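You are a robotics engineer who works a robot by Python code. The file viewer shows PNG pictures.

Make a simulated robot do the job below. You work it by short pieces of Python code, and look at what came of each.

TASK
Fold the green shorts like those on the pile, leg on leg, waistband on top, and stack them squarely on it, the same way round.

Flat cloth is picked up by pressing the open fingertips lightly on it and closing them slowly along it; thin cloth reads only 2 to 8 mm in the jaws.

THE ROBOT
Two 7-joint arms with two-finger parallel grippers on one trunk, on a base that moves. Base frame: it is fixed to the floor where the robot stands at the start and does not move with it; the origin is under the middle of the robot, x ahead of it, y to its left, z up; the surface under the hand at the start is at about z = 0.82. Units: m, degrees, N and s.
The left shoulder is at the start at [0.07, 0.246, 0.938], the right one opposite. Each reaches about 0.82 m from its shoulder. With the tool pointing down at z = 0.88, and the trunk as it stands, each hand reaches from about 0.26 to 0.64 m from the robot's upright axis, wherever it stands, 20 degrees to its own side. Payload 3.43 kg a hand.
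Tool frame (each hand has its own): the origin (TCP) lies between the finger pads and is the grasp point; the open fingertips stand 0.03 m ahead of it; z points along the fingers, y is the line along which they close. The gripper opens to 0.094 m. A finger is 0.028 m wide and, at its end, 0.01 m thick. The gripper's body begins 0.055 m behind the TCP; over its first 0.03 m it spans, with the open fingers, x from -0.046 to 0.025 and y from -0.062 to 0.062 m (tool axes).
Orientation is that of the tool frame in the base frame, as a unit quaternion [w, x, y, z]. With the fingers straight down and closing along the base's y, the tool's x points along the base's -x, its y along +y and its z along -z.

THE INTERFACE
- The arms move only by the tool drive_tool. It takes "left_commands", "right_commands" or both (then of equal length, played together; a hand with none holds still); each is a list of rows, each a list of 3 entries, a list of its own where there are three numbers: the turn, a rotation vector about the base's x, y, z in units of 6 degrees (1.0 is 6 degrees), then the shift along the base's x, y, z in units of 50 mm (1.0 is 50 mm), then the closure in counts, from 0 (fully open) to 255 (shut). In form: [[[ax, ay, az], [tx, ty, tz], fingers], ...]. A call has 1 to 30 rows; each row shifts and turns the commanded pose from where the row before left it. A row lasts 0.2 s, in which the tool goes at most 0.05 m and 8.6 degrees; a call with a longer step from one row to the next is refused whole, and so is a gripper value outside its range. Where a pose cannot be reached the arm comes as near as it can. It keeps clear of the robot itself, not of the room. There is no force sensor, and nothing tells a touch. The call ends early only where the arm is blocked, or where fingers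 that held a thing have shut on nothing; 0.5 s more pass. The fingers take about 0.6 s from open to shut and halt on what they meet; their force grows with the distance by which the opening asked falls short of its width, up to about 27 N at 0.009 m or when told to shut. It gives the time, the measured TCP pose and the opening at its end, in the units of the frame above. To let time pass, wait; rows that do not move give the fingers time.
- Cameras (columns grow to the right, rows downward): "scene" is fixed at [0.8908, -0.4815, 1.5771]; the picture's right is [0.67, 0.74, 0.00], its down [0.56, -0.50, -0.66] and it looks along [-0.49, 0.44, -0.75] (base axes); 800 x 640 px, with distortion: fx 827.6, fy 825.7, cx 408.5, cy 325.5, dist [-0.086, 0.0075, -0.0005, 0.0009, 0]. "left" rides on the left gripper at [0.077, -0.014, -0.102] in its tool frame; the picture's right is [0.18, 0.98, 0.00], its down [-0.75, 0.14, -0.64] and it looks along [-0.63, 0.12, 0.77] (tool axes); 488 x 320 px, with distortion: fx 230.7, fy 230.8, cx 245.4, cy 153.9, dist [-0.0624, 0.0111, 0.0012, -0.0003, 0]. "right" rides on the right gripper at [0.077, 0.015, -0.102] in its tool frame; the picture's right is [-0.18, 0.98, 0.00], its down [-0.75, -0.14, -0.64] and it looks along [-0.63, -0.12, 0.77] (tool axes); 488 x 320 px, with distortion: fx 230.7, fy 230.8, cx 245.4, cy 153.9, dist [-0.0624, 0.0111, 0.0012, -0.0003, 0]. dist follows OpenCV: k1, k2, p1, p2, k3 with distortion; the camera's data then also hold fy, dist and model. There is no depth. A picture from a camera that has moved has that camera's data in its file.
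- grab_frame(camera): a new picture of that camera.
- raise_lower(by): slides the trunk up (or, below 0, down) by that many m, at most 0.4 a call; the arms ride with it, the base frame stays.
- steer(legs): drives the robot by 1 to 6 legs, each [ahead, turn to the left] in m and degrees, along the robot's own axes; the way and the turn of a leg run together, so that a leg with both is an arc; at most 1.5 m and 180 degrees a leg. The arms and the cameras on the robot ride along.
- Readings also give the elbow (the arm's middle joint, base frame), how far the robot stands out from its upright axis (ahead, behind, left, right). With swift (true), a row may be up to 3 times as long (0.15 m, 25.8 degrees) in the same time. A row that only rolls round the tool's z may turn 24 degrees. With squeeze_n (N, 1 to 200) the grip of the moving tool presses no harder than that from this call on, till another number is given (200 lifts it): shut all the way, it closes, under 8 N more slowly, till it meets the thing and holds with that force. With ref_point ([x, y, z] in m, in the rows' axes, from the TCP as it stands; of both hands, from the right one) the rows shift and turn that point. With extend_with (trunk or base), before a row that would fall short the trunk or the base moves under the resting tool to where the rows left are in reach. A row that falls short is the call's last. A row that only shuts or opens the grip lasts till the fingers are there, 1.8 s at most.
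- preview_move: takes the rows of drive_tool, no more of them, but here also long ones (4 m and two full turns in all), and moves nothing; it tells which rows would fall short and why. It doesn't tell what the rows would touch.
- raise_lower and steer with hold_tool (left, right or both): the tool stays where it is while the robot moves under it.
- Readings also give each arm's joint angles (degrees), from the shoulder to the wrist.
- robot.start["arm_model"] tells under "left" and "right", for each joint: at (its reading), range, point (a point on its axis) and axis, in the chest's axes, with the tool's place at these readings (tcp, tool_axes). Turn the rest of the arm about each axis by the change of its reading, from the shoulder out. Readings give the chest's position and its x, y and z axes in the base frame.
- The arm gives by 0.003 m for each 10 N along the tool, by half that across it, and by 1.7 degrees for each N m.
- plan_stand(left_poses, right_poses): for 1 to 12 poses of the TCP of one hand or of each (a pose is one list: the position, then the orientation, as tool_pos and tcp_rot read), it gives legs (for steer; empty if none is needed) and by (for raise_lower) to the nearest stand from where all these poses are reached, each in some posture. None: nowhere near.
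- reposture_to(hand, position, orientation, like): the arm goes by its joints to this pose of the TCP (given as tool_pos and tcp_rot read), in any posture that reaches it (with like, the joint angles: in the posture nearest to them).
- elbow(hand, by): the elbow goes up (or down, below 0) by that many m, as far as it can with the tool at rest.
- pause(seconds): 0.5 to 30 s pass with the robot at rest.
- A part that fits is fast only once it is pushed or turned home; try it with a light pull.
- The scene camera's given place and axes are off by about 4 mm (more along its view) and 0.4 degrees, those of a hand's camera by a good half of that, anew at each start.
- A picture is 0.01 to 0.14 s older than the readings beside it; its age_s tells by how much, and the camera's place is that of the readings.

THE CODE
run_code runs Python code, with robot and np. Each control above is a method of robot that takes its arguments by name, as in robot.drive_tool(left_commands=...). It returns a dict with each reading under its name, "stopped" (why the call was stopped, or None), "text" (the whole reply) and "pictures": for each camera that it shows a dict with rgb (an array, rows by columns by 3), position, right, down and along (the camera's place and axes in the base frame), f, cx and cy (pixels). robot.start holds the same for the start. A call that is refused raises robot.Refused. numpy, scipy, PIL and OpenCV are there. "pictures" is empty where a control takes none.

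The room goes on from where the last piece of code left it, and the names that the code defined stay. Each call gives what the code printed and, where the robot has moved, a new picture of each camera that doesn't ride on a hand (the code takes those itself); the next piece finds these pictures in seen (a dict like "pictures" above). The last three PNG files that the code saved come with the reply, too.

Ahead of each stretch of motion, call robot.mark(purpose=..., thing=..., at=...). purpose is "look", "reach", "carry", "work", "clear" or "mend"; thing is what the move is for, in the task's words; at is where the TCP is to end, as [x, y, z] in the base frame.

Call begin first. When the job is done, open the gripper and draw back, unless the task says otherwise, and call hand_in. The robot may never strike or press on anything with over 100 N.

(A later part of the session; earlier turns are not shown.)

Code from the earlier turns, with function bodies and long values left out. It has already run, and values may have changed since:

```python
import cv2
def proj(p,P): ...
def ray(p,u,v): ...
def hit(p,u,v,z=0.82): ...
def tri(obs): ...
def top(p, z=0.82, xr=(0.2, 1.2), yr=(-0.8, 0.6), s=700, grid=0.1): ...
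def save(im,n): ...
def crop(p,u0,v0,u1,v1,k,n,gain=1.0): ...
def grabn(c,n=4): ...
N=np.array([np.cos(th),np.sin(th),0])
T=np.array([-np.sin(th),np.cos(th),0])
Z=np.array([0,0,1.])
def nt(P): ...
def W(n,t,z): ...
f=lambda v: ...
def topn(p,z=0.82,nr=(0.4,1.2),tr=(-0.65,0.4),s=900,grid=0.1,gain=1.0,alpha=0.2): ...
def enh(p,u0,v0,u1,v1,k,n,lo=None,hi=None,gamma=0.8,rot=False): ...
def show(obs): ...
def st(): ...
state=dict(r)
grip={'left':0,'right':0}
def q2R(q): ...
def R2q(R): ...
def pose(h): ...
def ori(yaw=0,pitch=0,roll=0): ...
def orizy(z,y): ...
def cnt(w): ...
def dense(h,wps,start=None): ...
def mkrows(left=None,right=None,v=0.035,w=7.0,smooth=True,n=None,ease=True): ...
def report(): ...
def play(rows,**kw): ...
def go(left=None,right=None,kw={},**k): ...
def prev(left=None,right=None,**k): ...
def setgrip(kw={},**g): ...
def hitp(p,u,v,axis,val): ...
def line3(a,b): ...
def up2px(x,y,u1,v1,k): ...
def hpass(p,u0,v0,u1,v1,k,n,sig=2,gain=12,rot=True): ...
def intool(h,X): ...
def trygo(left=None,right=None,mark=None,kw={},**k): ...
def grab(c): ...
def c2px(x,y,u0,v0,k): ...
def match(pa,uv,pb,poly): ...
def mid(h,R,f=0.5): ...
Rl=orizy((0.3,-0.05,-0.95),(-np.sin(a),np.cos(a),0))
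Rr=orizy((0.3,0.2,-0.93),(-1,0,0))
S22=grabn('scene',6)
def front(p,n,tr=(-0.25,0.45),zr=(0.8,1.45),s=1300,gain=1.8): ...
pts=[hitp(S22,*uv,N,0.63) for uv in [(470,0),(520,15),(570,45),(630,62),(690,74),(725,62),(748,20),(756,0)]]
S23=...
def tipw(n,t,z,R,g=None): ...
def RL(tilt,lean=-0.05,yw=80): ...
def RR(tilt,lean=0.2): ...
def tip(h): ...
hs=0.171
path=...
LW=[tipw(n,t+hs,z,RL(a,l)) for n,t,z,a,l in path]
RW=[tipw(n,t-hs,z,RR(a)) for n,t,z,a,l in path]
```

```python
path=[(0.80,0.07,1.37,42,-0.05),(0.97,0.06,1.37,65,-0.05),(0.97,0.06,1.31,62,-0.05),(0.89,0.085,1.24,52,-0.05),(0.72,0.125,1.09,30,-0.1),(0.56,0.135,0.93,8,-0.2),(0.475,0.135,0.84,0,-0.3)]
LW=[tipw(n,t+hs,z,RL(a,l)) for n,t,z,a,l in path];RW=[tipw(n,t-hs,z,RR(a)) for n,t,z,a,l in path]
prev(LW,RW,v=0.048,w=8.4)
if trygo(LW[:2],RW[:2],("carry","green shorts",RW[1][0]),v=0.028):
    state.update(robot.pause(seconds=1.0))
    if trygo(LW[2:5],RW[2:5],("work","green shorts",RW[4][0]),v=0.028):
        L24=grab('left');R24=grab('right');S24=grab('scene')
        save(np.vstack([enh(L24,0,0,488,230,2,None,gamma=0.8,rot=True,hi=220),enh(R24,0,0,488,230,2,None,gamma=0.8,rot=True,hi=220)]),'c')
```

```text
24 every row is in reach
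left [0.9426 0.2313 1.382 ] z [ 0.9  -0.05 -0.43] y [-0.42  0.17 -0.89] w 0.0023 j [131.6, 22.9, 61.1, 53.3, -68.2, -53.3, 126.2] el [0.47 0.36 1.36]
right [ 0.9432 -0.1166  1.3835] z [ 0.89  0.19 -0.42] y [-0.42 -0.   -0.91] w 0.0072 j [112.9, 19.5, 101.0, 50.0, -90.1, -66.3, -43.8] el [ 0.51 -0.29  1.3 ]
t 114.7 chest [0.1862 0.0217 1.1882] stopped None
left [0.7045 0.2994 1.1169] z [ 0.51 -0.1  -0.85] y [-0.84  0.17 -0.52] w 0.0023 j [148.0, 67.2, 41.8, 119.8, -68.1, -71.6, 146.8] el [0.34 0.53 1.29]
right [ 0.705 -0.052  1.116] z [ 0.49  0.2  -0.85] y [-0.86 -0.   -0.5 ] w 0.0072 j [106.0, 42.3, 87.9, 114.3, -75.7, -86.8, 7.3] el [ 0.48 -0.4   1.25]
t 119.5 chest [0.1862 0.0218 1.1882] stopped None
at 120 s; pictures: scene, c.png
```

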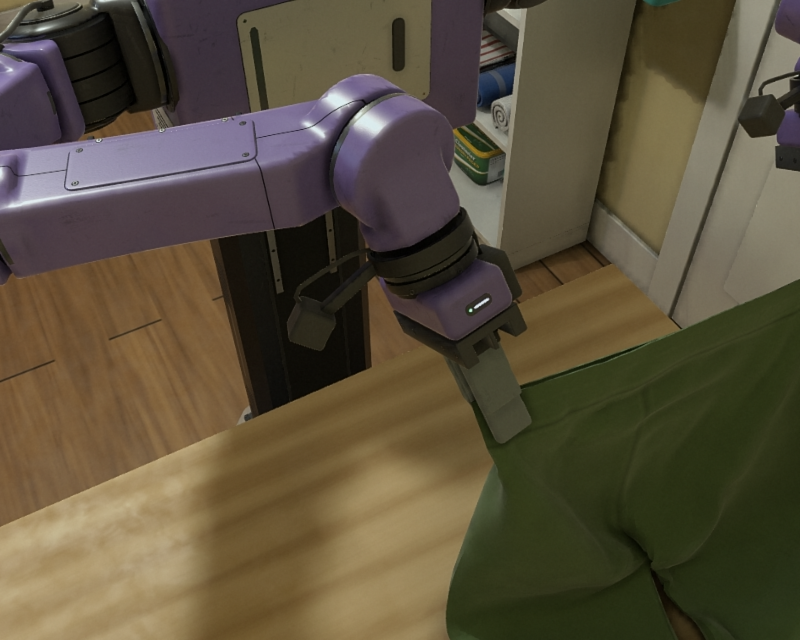

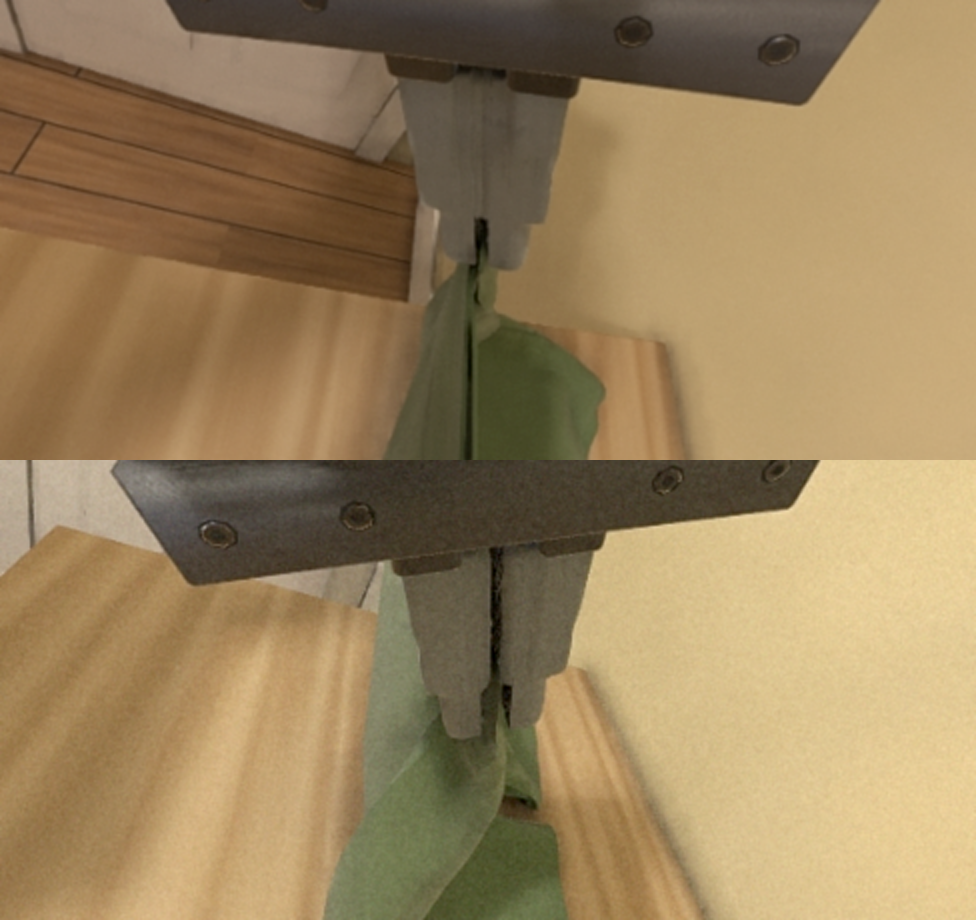

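```python
if trygo(LW[5:],RW[5:],("work","green shorts",RW[-1][0]),v=0.028):
    L25=grab('left');R25=grab('right');S25=grabn('scene',3)
    save(np.vstack([enh(L25,0,0,488,230,2,None,gamma=0.8,rot=True,hi=220),enh(R25,0,0,488,230,2,None,gamma=0.8,rot=True,hi=220)]),'c')
    save(topn(S25,0.825,(0.4,1.0),(-0.3,0.45),1300,0.05,1.6),'a')
```

```text
left [0.4761 0.3146 0.8696] z [-0.   -0.29 -0.96] y [-0.99  0.16 -0.04] w 0.0023 j [130.3, 115.6, 25.3, 139.0, -79.9, -91.3, 139.7] el [0.19 0.53 1.09]
right [ 0.4756 -0.0421  0.8703] z [-0.    0.2  -0.98] y [-1.  0.  0.] w 0.0072 j [83.6, 43.0, 68.4, 135.6, -92.4, -76.0, 28.1] el [ 0.48 -0.4   1.15]
t 123.3 chest [0.1862 0.0218 1.1868] stopped None
at 124 s; pictures: scene, c.png, a.png
```

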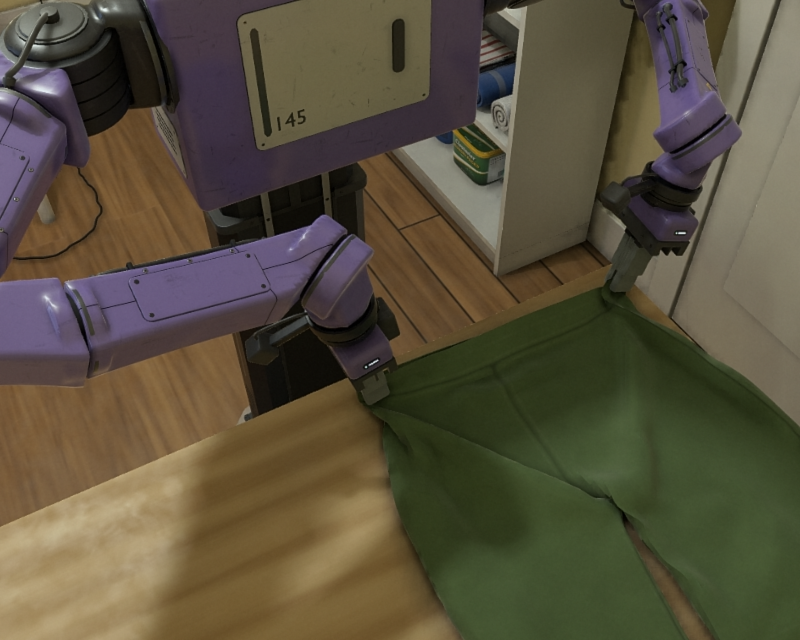

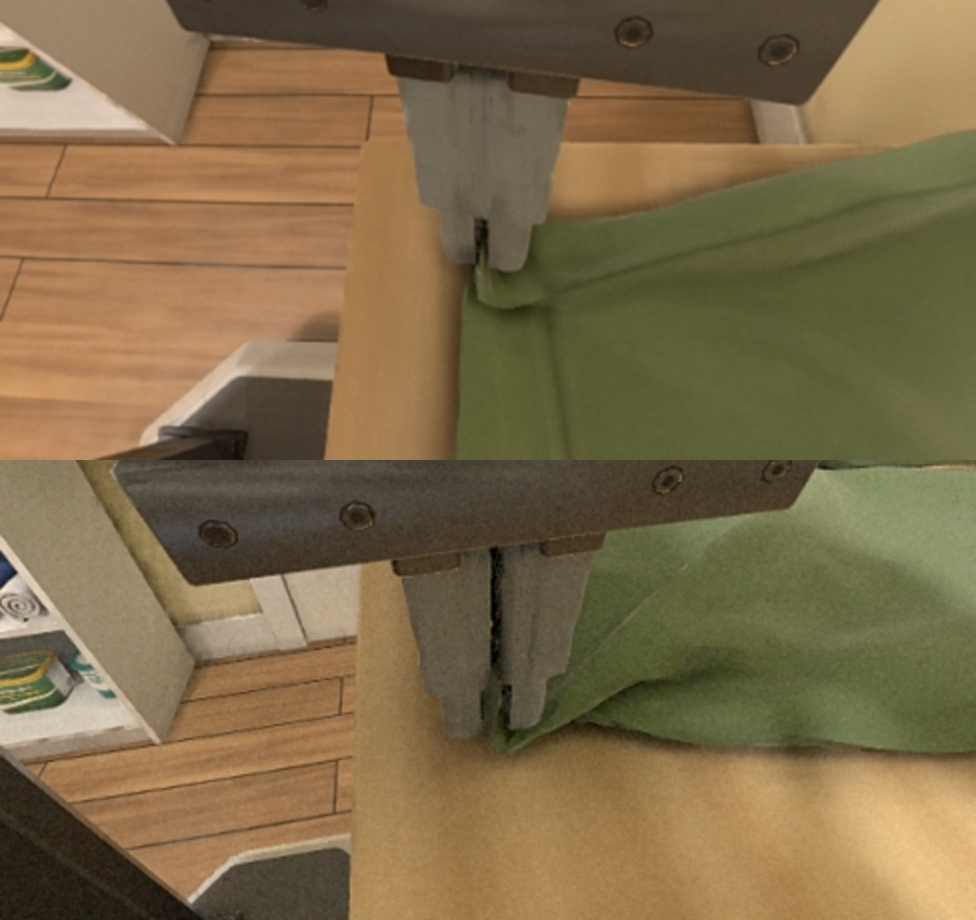

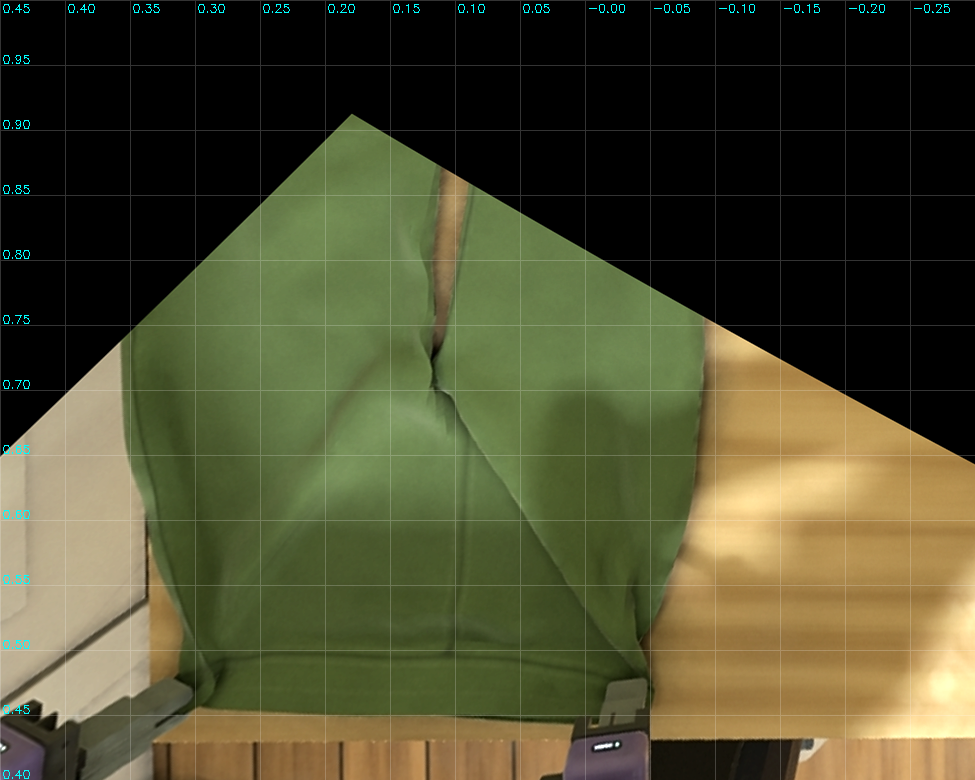

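```python
robot.mark(purpose="clear",thing="green shorts",at=list(W(0.47,-0.05,0.93)))
setgrip(right=cnt(0.03))
RW=[(W(0.47,-0.05,0.93),RR(0),cnt(0.035)),(W(0.58,-0.05,1.12),ori(45,5),cnt(0.08)),(W(0.72,0.0,1.25),ori(0,8),0)]
if trygo(None,RW,("look","legs of the green shorts",RW[-1][0]),v=0.04,w=8):
    R26=grabn('right',6);S26=grabn('scene',3)
    enh(R26,0,0,488,230,2.5,'c',gamma=0.9,rot=True,hi=200)
    save(topn(S26,0.825,(0.4,1.1),(-0.3,0.45),1300,0.05,1.7),'a');save(topn(R26,0.825,(0.4,1.1),(-0.3,0.45),1300,0.05,1.5),'b')
```

```text
left [0.4754 0.3162 0.8688] z [-0.   -0.28 -0.96] y [-0.99  0.16 -0.04] w 0.0023 j [130.1, 115.7, 25.5, 139.0, -80.1, -91.5, 139.6] el [0.19 0.53 1.09]
right [ 0.4749 -0.043   0.8705] z [-0.    0.2  -0.98] y [-1.  0.  0.] w 0.0301 j [83.6, 43.2, 68.4, 135.8, -92.4, -75.9, 28.1] el [ 0.48 -0.4   1.15]
t 124.3 chest [0.186  0.0219 1.1868] stopped None
left [0.4752 0.316  0.8689] z [-0.   -0.28 -0.96] y [-0.99  0.16 -0.04] w 0.0023 j [130.1, 115.6, 25.3, 138.9, -80.3, -91.3, 139.5] el [0.19 0.53 1.09]
right [ 7.1990e-01 -1.0000e-04  1.2487e+00] z [ 0.14  0.   -0.99] y [0. 1. 0.] w 0.094 j [132.3, 10.3, 70.3, 67.6, -17.1, -112.9, 89.4] el [ 0.48 -0.25  1.38]
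t 127.9 chest [0.1859 0.0215 1.1877] stopped None
at 128 s; pictures: scene, c.png, a.png, b.png
```

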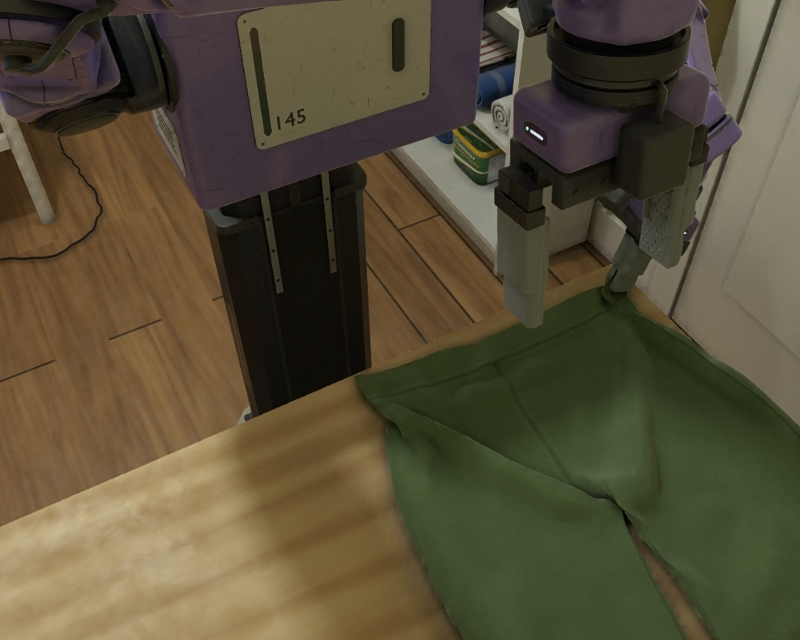

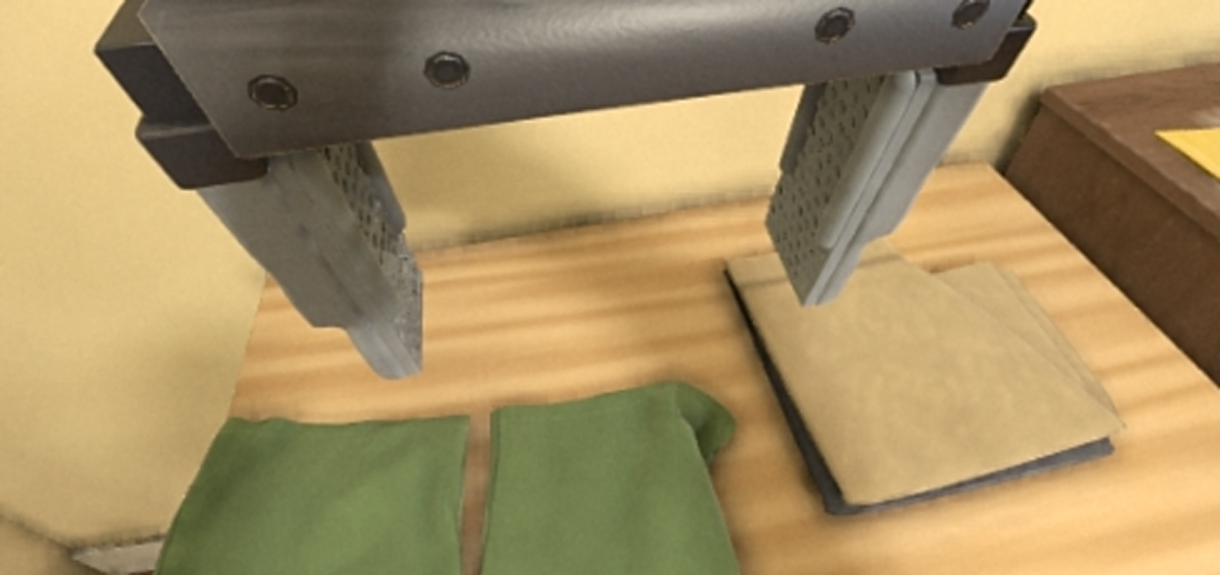

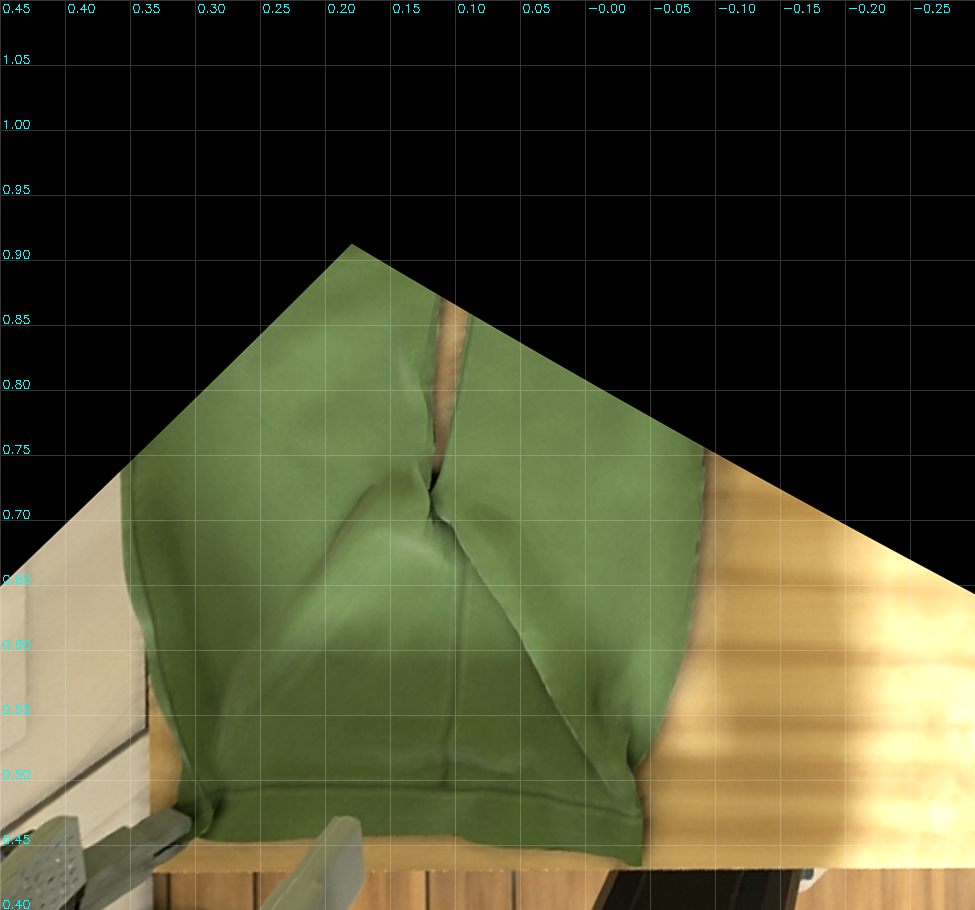

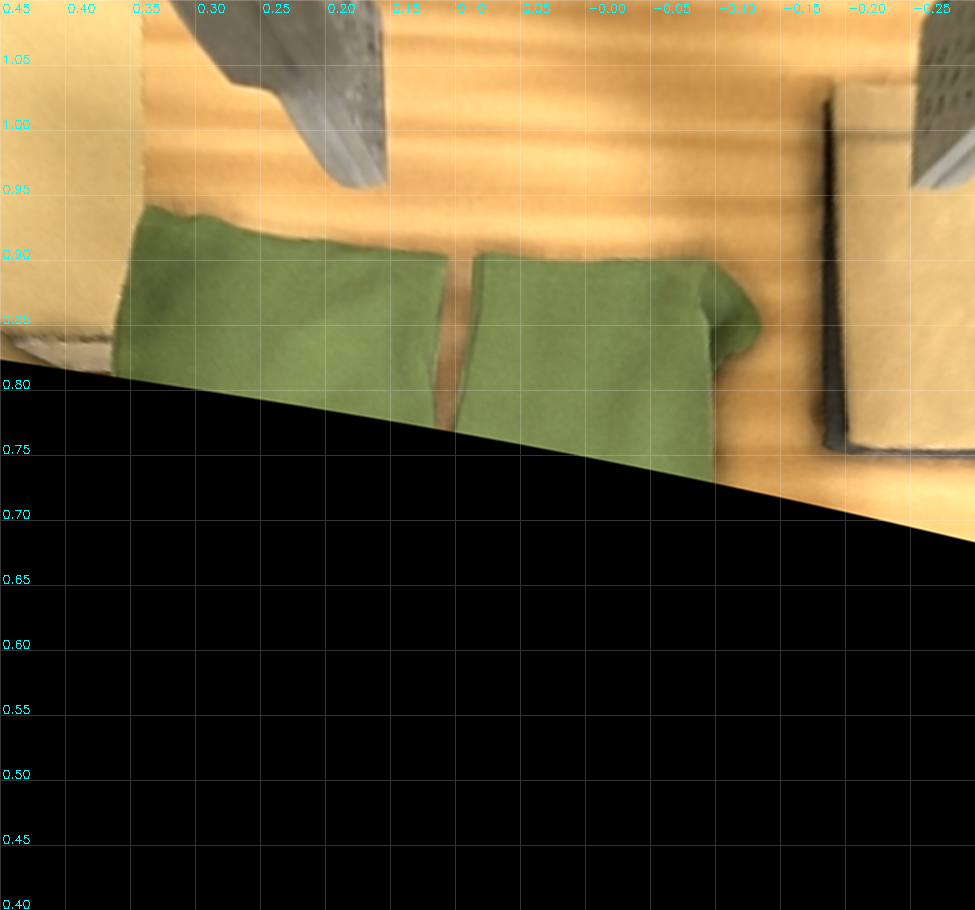

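```python
robot.mark(purpose="reach",thing="right leg's hem corner of the green shorts",at=list(W(0.85,-0.125,0.852)))
state.update(robot.raise_lower(by=-0.05,hold_tool='left'));report()
RW=[(W(0.835,-0.135,0.96),ori(90,0),cnt(0.075))]
if trygo(None,RW,None,v=0.04,w=8):
    R27=grabn('right',6)
    enh(R27,0,0,488,230,2.5,'c',gamma=0.9,rot=True,hi=200)
    save(topn(R27,0.825,(0.7,1.0),(-0.22,0.08),3000,0.05,1.5),'b')
```

```text
left [0.4759 0.3163 0.8692] z [-0.   -0.28 -0.96] y [-0.99  0.16 -0.04] w 0.0023 j [128.8, 116.0, 36.1, 143.0, -69.3, -100.2, 145.2] el [0.18 0.54 1.05]
right [7.2020e-01 2.0000e-04 1.2002e+00] z [ 0.14  0.   -0.99] y [0. 1. 0.] w 0.094 j [131.8, 10.5, 71.2, 67.7, -17.7, -113.4, 89.8] el [ 0.48 -0.25  1.32]
t 129.3 chest [0.186  0.022  1.1386] stopped None
left [0.4758 0.3163 0.8688] z [-0.   -0.28 -0.96] y [-0.99  0.16 -0.04] w 0.0023 j [128.8, 116.0, 36.1, 143.0, -69.4, -100.2, 145.2] el [0.18 0.54 1.05]
right [ 0.8341 -0.1361  0.959 ] z [-0.    0.01 -1.  ] y [-1.  0.  0.] w 0.076 j [93.2, 19.8, 85.6, 53.0, -50.8, -108.1, -22.1] el [ 0.54 -0.3   1.15]
t 132.5 chest [0.1859 0.0218 1.1382] stopped None
at 132 s; pictures: scene, c.png, b.png
```

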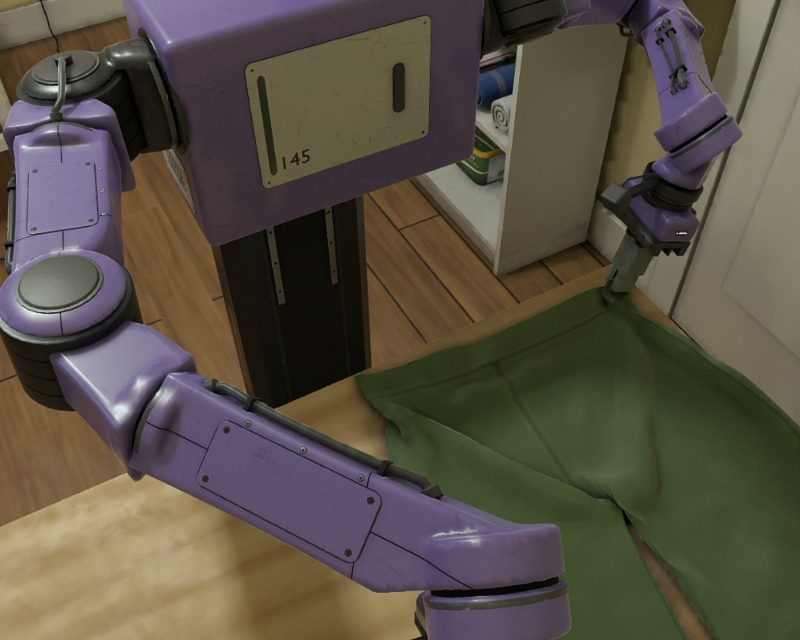

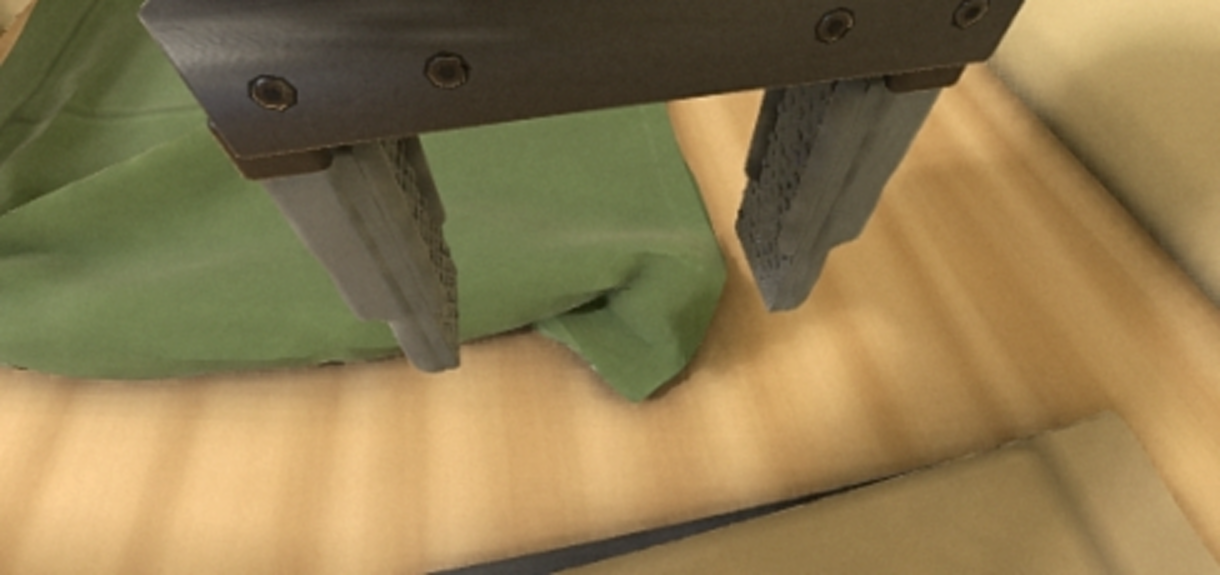

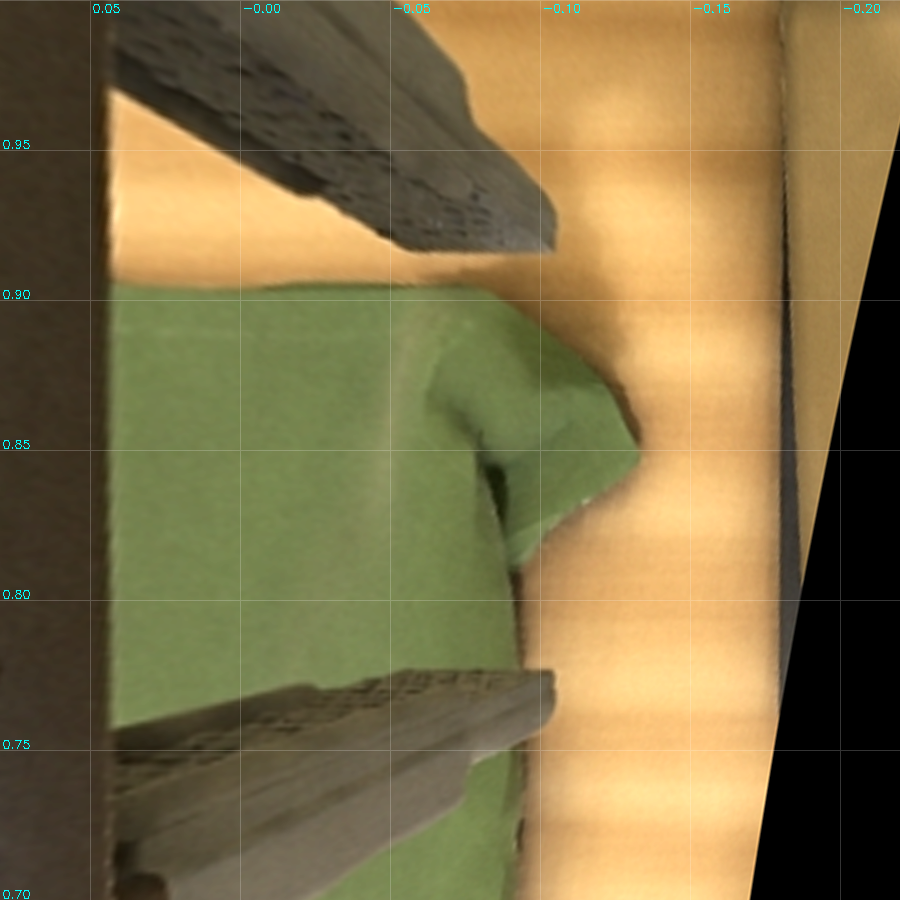

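```python
C=W(0.856,-0.117,0.8505)
RW=[(W(0.854,-0.119,0.885),ori(90,0),cnt(0.085)),(C,ori(90,0),cnt(0.085))]
def slowclose(n=6,**g):
    rows={}
    for h,c in g.items(): rows[h]=[[[0,0,0],[0,0,0],float(round(x))] for x in np.linspace(grip[h],c,n+1)[1:]]+[[[0,0,0],[0,0,0],float(c)]]
    return play(rows)
if trygo(None,RW,("reach","right leg's hem corner of the green shorts",C),v=0.022):
    a=enh(grab('right'),0,0,488,230,2,None,gamma=0.9,rot=True,hi=200)
    robot.mark(purpose="work",thing="right leg's hem corner of the green shorts",at=list(C))
    slowclose(right=255)
    b=enh(grab('right'),0,0,488,230,2,None,gamma=0.9,rot=True,hi=200);save(np.vstack([a,b]),'a')
```

```text
left [0.4758 0.3163 0.8688] z [-0.   -0.28 -0.96] y [-0.99  0.16 -0.04] w 0.0023 j [128.8, 116.0, 35.9, 143.0, -69.5, -100.1, 145.1] el [0.18 0.54 1.05]
right [ 0.8564 -0.1167  0.8504] z [-0. -0. -1.] y [-1. -0.  0.] w 0.086 j [82.3, 5.3, 84.0, 29.1, -58.9, -96.4, -37.1] el [ 0.54 -0.22  1.1 ]
t 134.5 chest [0.1859 0.0218 1.1389] stopped None
left [0.4757 0.3163 0.8689] z [-0.   -0.28 -0.96] y [-0.99  0.16 -0.04] w 0.0023 j [128.8, 116.0, 35.9, 143.0, -69.5, -100.1, 145.1] el [0.18 0.54 1.05]
right [ 0.8563 -0.1168  0.851 ] z [-0. -0. -1.] y [-1. -0.  0.] w 0.0032 j [82.4, 5.4, 83.9, 29.2, -58.7, -96.4, -37.1] el [ 0.54 -0.22  1.1 ]
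t 142.5 chest [0.1858 0.0218 1.1389] stopped None
at 142 s; pictures: scene, a.png
```

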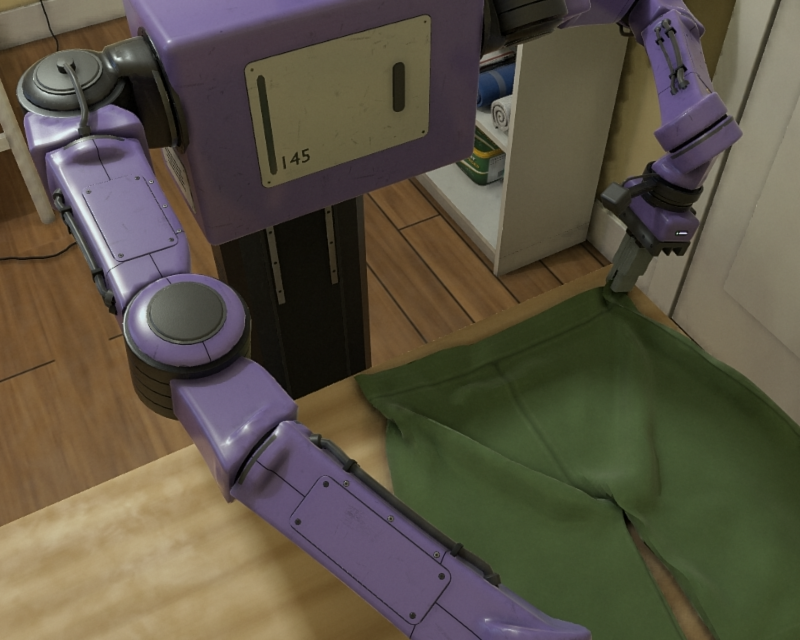

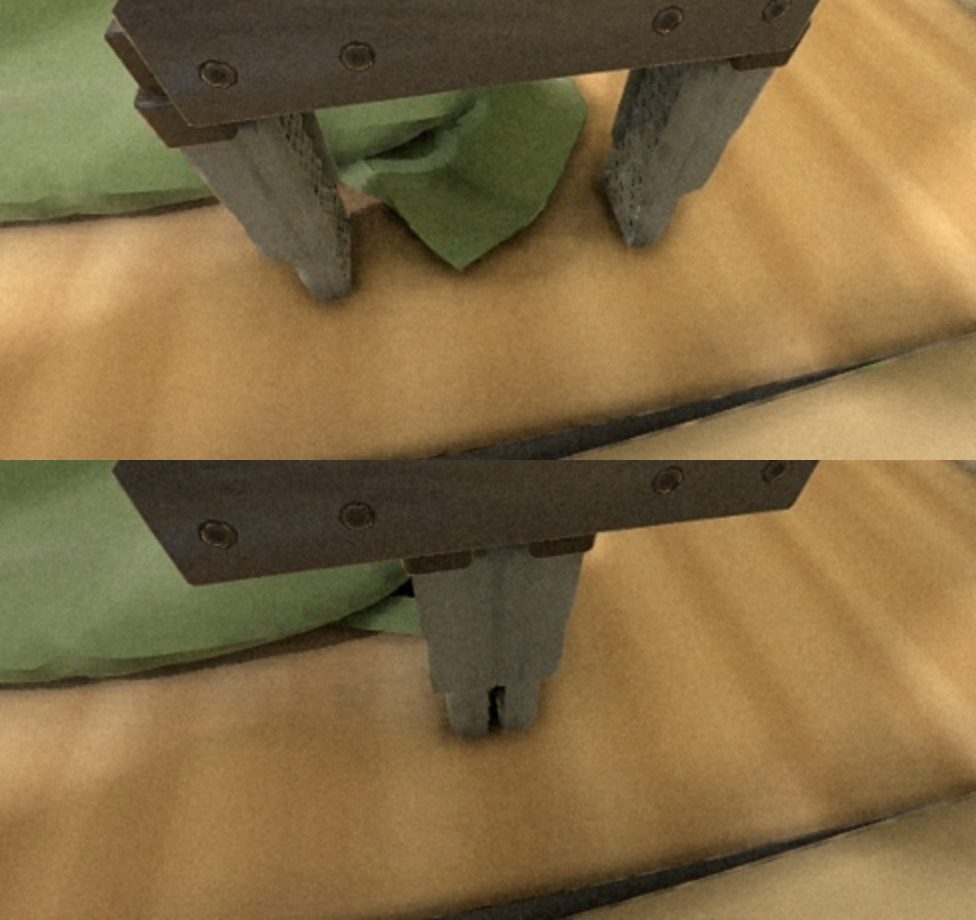

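```python
RW=[tipw(0.865,-0.14,0.865,RR(8,0)),tipw(0.89,-0.185,0.905,RR(22,0.1))]
if trygo(None,RW,("work","right leg of the green shorts",RW[-1][0]),v=0.015,w=5):
    R28=grabn('right',3);S28=grabn('scene',3)
    enh(R28,0,0,488,230,2.5,'c',gamma=0.9,rot=True,hi=200)
    save(topn(S28,0.825,(0.4,0.9),(-0.3,0.45),1300,0.05,1.7),'a')
```

```text
left [0.4762 0.316  0.8688] z [-0.   -0.28 -0.96] y [-0.99  0.16 -0.04] w 0.0023 j [128.8, 116.0, 36.3, 143.1, -69.1, -100.3, 145.3] el [0.18 0.54 1.05]
right [ 0.8787 -0.1873  0.932 ] z [ 0.38  0.1  -0.92] y [-0.93  0.   -0.38] w 0.0031 j [88.8, 34.4, 86.8, 67.5, -75.8, -75.9, -34.7] el [ 0.51 -0.36  1.13]
t 144.8 chest [0.1861 0.0219 1.1369] stopped None
at 145 s; pictures: scene, c.png, a.png
```

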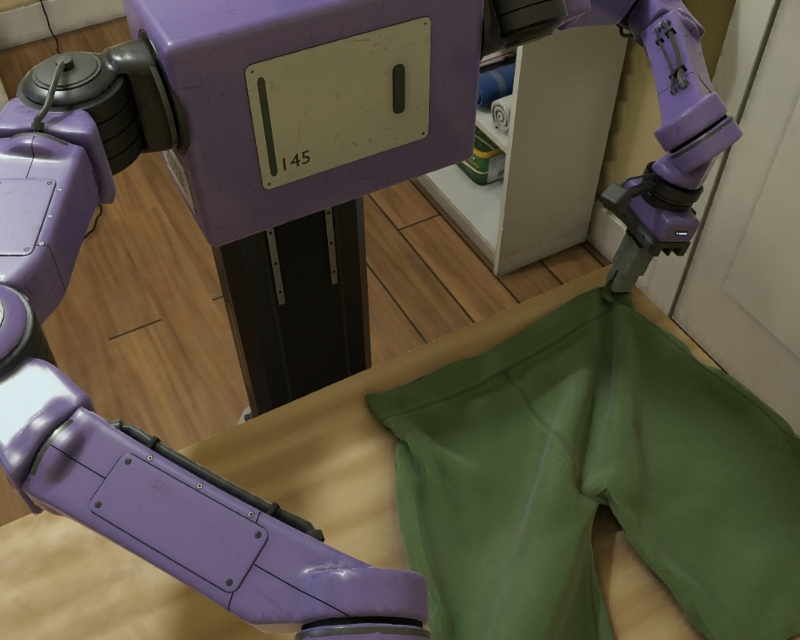

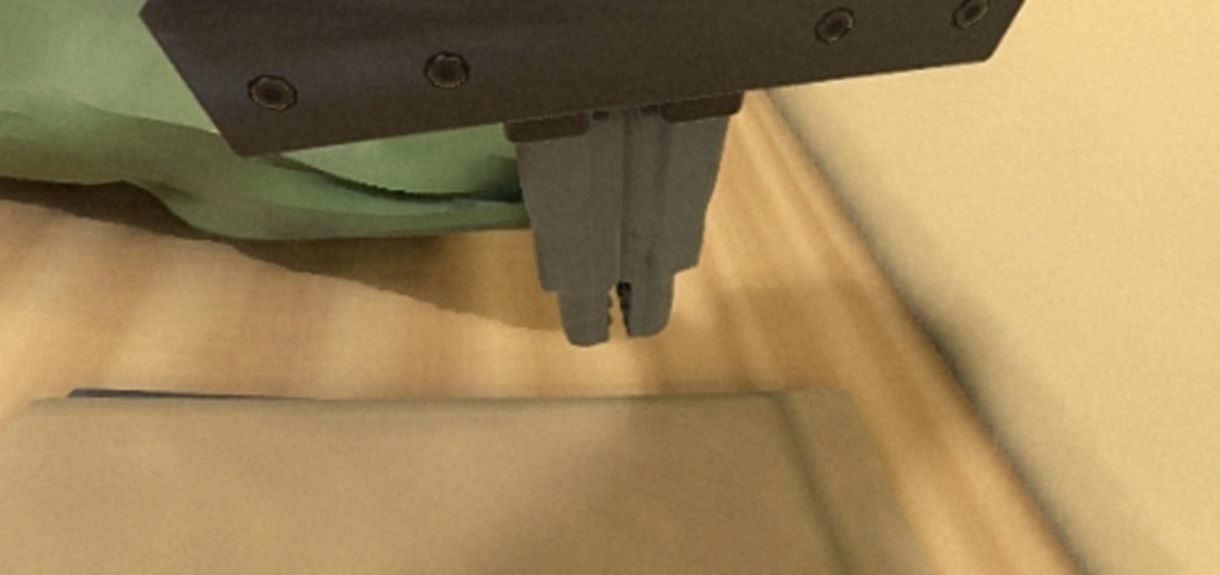

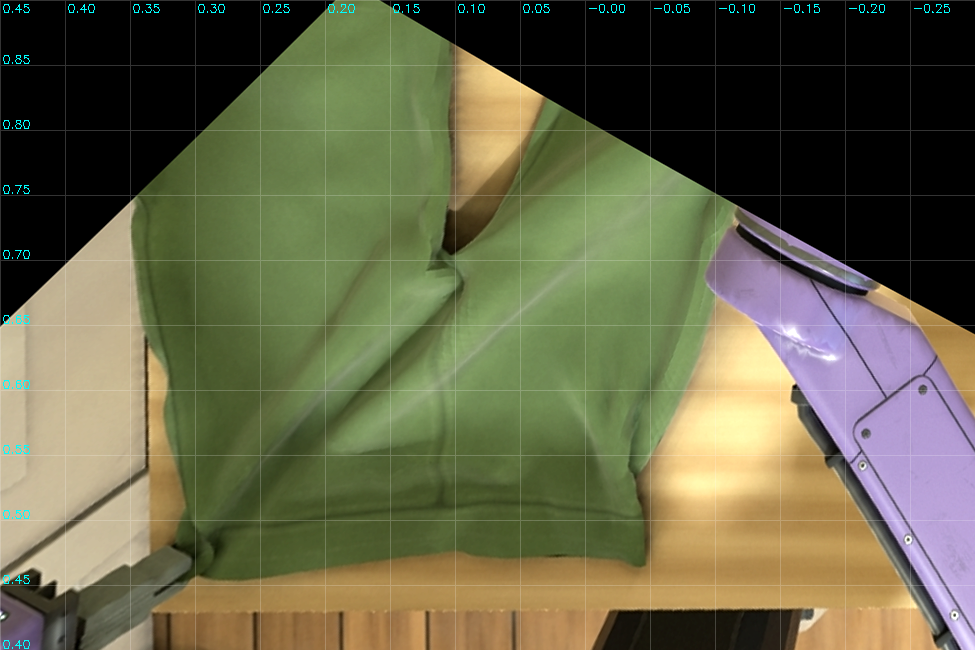

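```python
RW=[tipw(0.892,-0.175,0.865,RR(18,0.1)),tipw(0.892,-0.158,0.835,RR(15,0.0))]
if trygo(None,RW,("work","right leg of the green shorts",RW[-1][0]),v=0.012,w=5):
    R29=grabn('right',2);a=enh(R29,0,0,488,230,2,None,gamma=0.9,rot=True,hi=200)
    S29=grabn('scene',3)
    save(a,'c');save(topn(S29,0.825,(0.4,0.9),(-0.3,0.45),1300,0.05,1.7),'a')
```

```text
left [0.4755 0.3161 0.8688] z [-0.   -0.28 -0.96] y [-0.99  0.16 -0.04] w 0.0023 j [128.7, 116.1, 36.3, 143.1, -69.2, -100.3, 145.3] el [0.18 0.54 1.05]
right [ 0.8838 -0.1589  0.8642] z [ 0.26  0.   -0.96] y [-0.96  0.   -0.26] w 0.0031 j [83.8, 20.9, 84.2, 51.1, -75.1, -79.4, -34.7] el [ 0.53 -0.3   1.1 ]
t 147.5 chest [0.186  0.0216 1.1375] stopped None
at 147 s; pictures: scene, c.png, a.png
```

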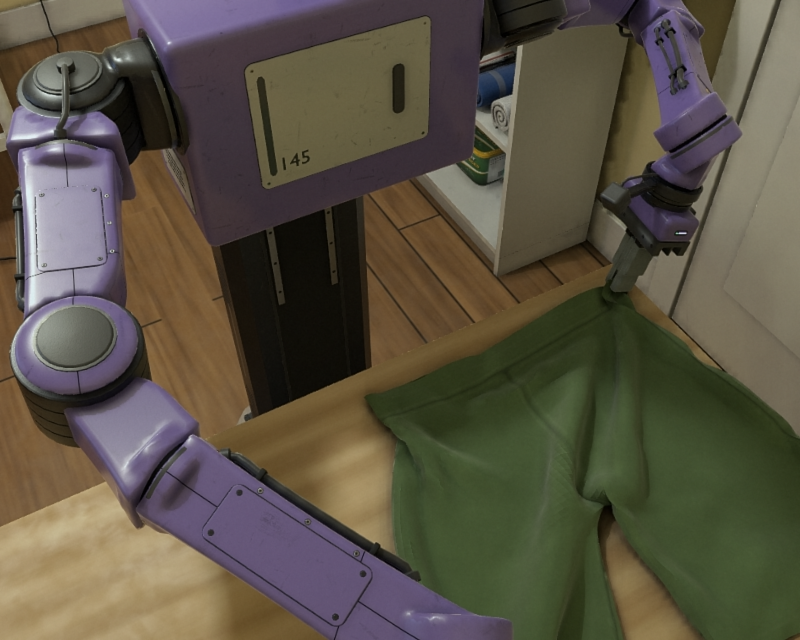

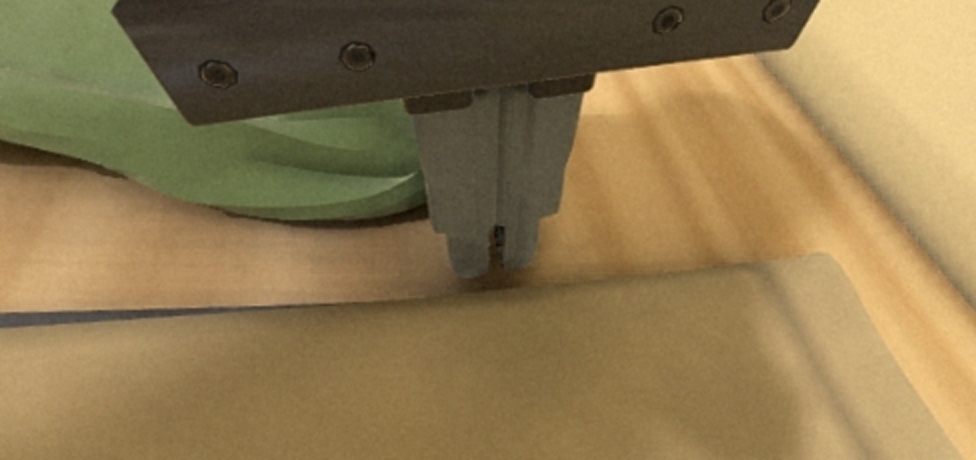

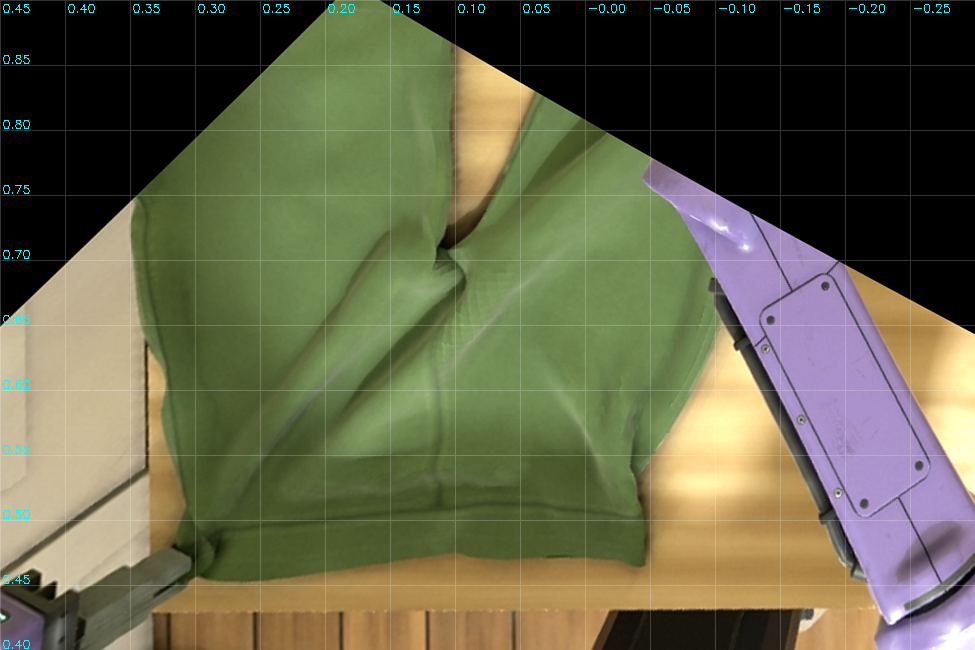

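```python
robot.mark(purpose="clear",thing="green shorts",at=list(W(0.70,-0.12,1.12)))
setgrip(right=cnt(0.03),left=cnt(0.03))
RW=[tipw(0.885,-0.165,0.89,RR(15,0),cnt(0.04)),(W(0.70,-0.13,1.14),ori(55,0),0)]
LW=[tipw(0.48,0.335,0.885,RL(0,-0.35),cnt(0.04)),(W(0.53,0.38,0.98),orizy((0,-0.3,-1),(-0.64,0.77,0)),cnt(0.06))]
if trygo(LW,RW,None,v=0.035,w=7):
    R30=grabn('right',4);S30=grabn('scene',4)
    enh(R30,0,0,488,230,2.5,'c',gamma=0.9,rot=True,hi=200)
    save(topn(S30,0.825,(0.4,0.9),(-0.3,0.45),1300,0.05,1.7),'a');save(topn(R30,0.825,(0.4,1.0),(-0.3,0.45),1300,0.05,1.5),'b')
```

```text
left [0.4757 0.3162 0.8686] z [-0.   -0.28 -0.96] y [-0.99  0.16 -0.04] w 0.0302 j [128.7, 116.0, 36.2, 143.1, -69.2, -100.3, 145.3] el [0.18 0.54 1.05]
right [ 0.8841 -0.1587  0.864 ] z [ 0.26  0.   -0.97] y [-0.97 -0.   -0.26] w 0.0301 j [83.8, 20.8, 84.2, 50.9, -75.0, -79.4, -34.8] el [ 0.53 -0.3   1.1 ]
t 148.2 chest [0.186  0.0219 1.1375] stopped None
left [0.5297 0.3801 0.9799] z [-0.   -0.28 -0.96] y [-0.66  0.73 -0.21] w 0.0593 j [138.7, 107.4, 51.7, 129.7, -38.3, -120.7, 111.6] el [0.23 0.55 1.08]
right [ 0.7002 -0.1299  1.1404] z [ 0.   -0.01 -1.  ] y [-0.82  0.57 -0.  ] w 0.094 j [124.0, 34.9, 75.9, 87.2, -21.7, -120.8, 36.9] el [ 0.47 -0.37  1.27]
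t 151.1 chest [0.1859 0.0219 1.1376] stopped None
at 151 s; pictures: scene, c.png, a.png, b.png
```

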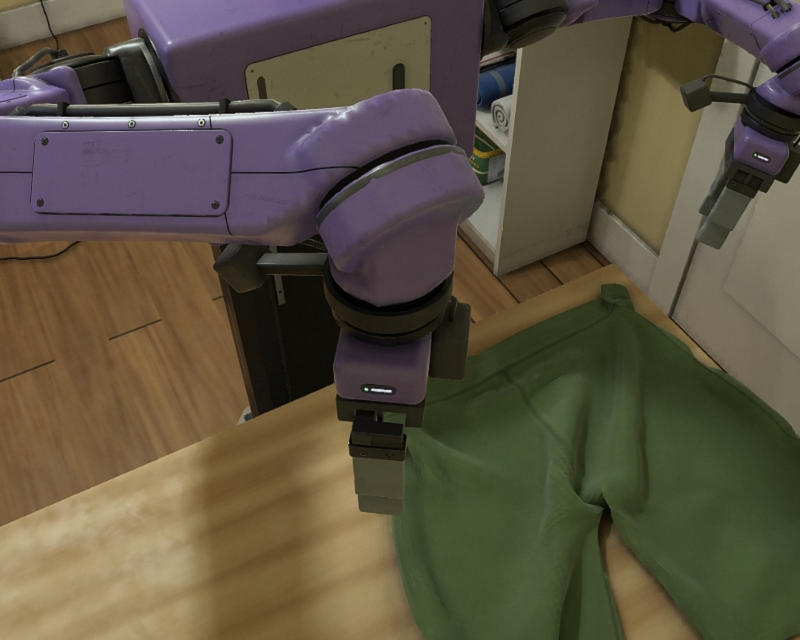

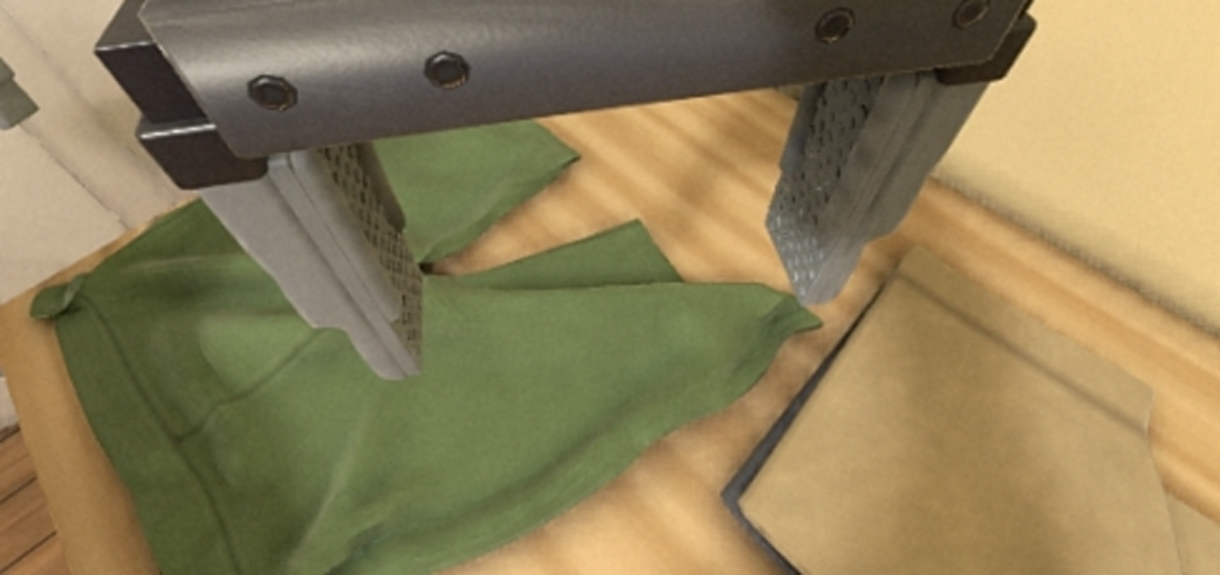

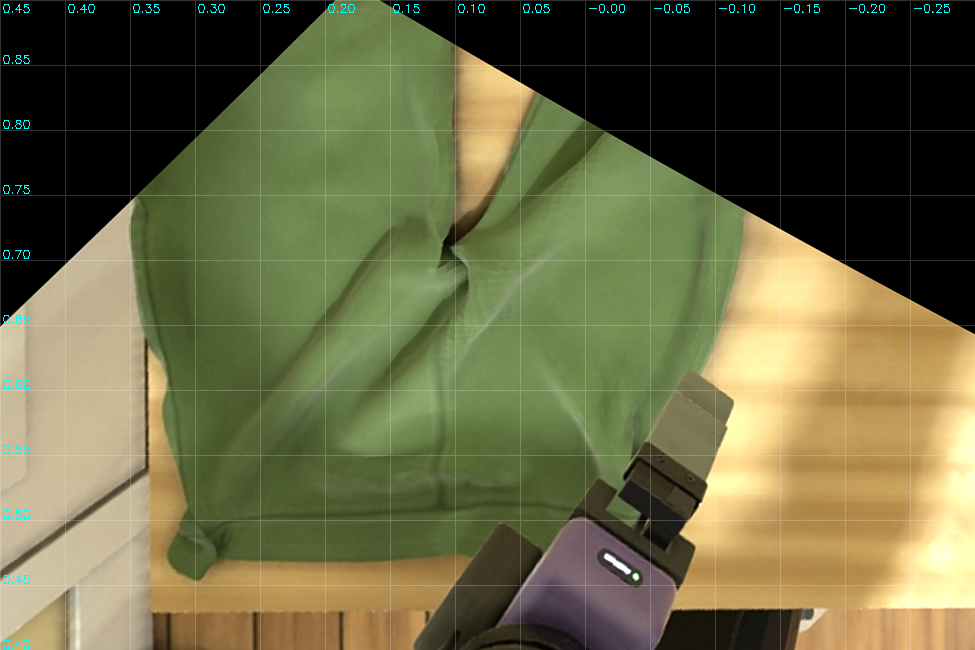

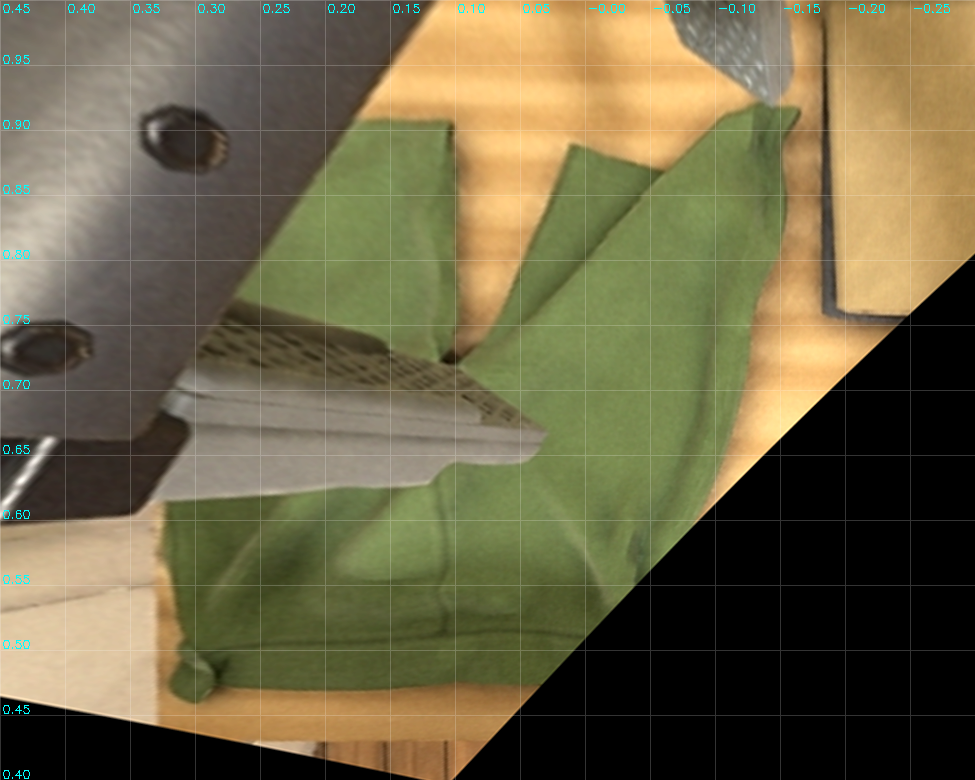

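```python
S30=grabn('scene',10);L30=grabn('left',6)
enh(S30,560,265,680,355,9,'a',gamma=1.0);enh(L30,0,0,488,230,2.5,'b',gamma=0.9,rot=True,hi=200)
R30=grabn('right',10);enh(R30,420,60,488,150,10,'c',gamma=1.0,rot=True)
```

```text
at 151 s; pictures: a.png, b.png, c.png
```

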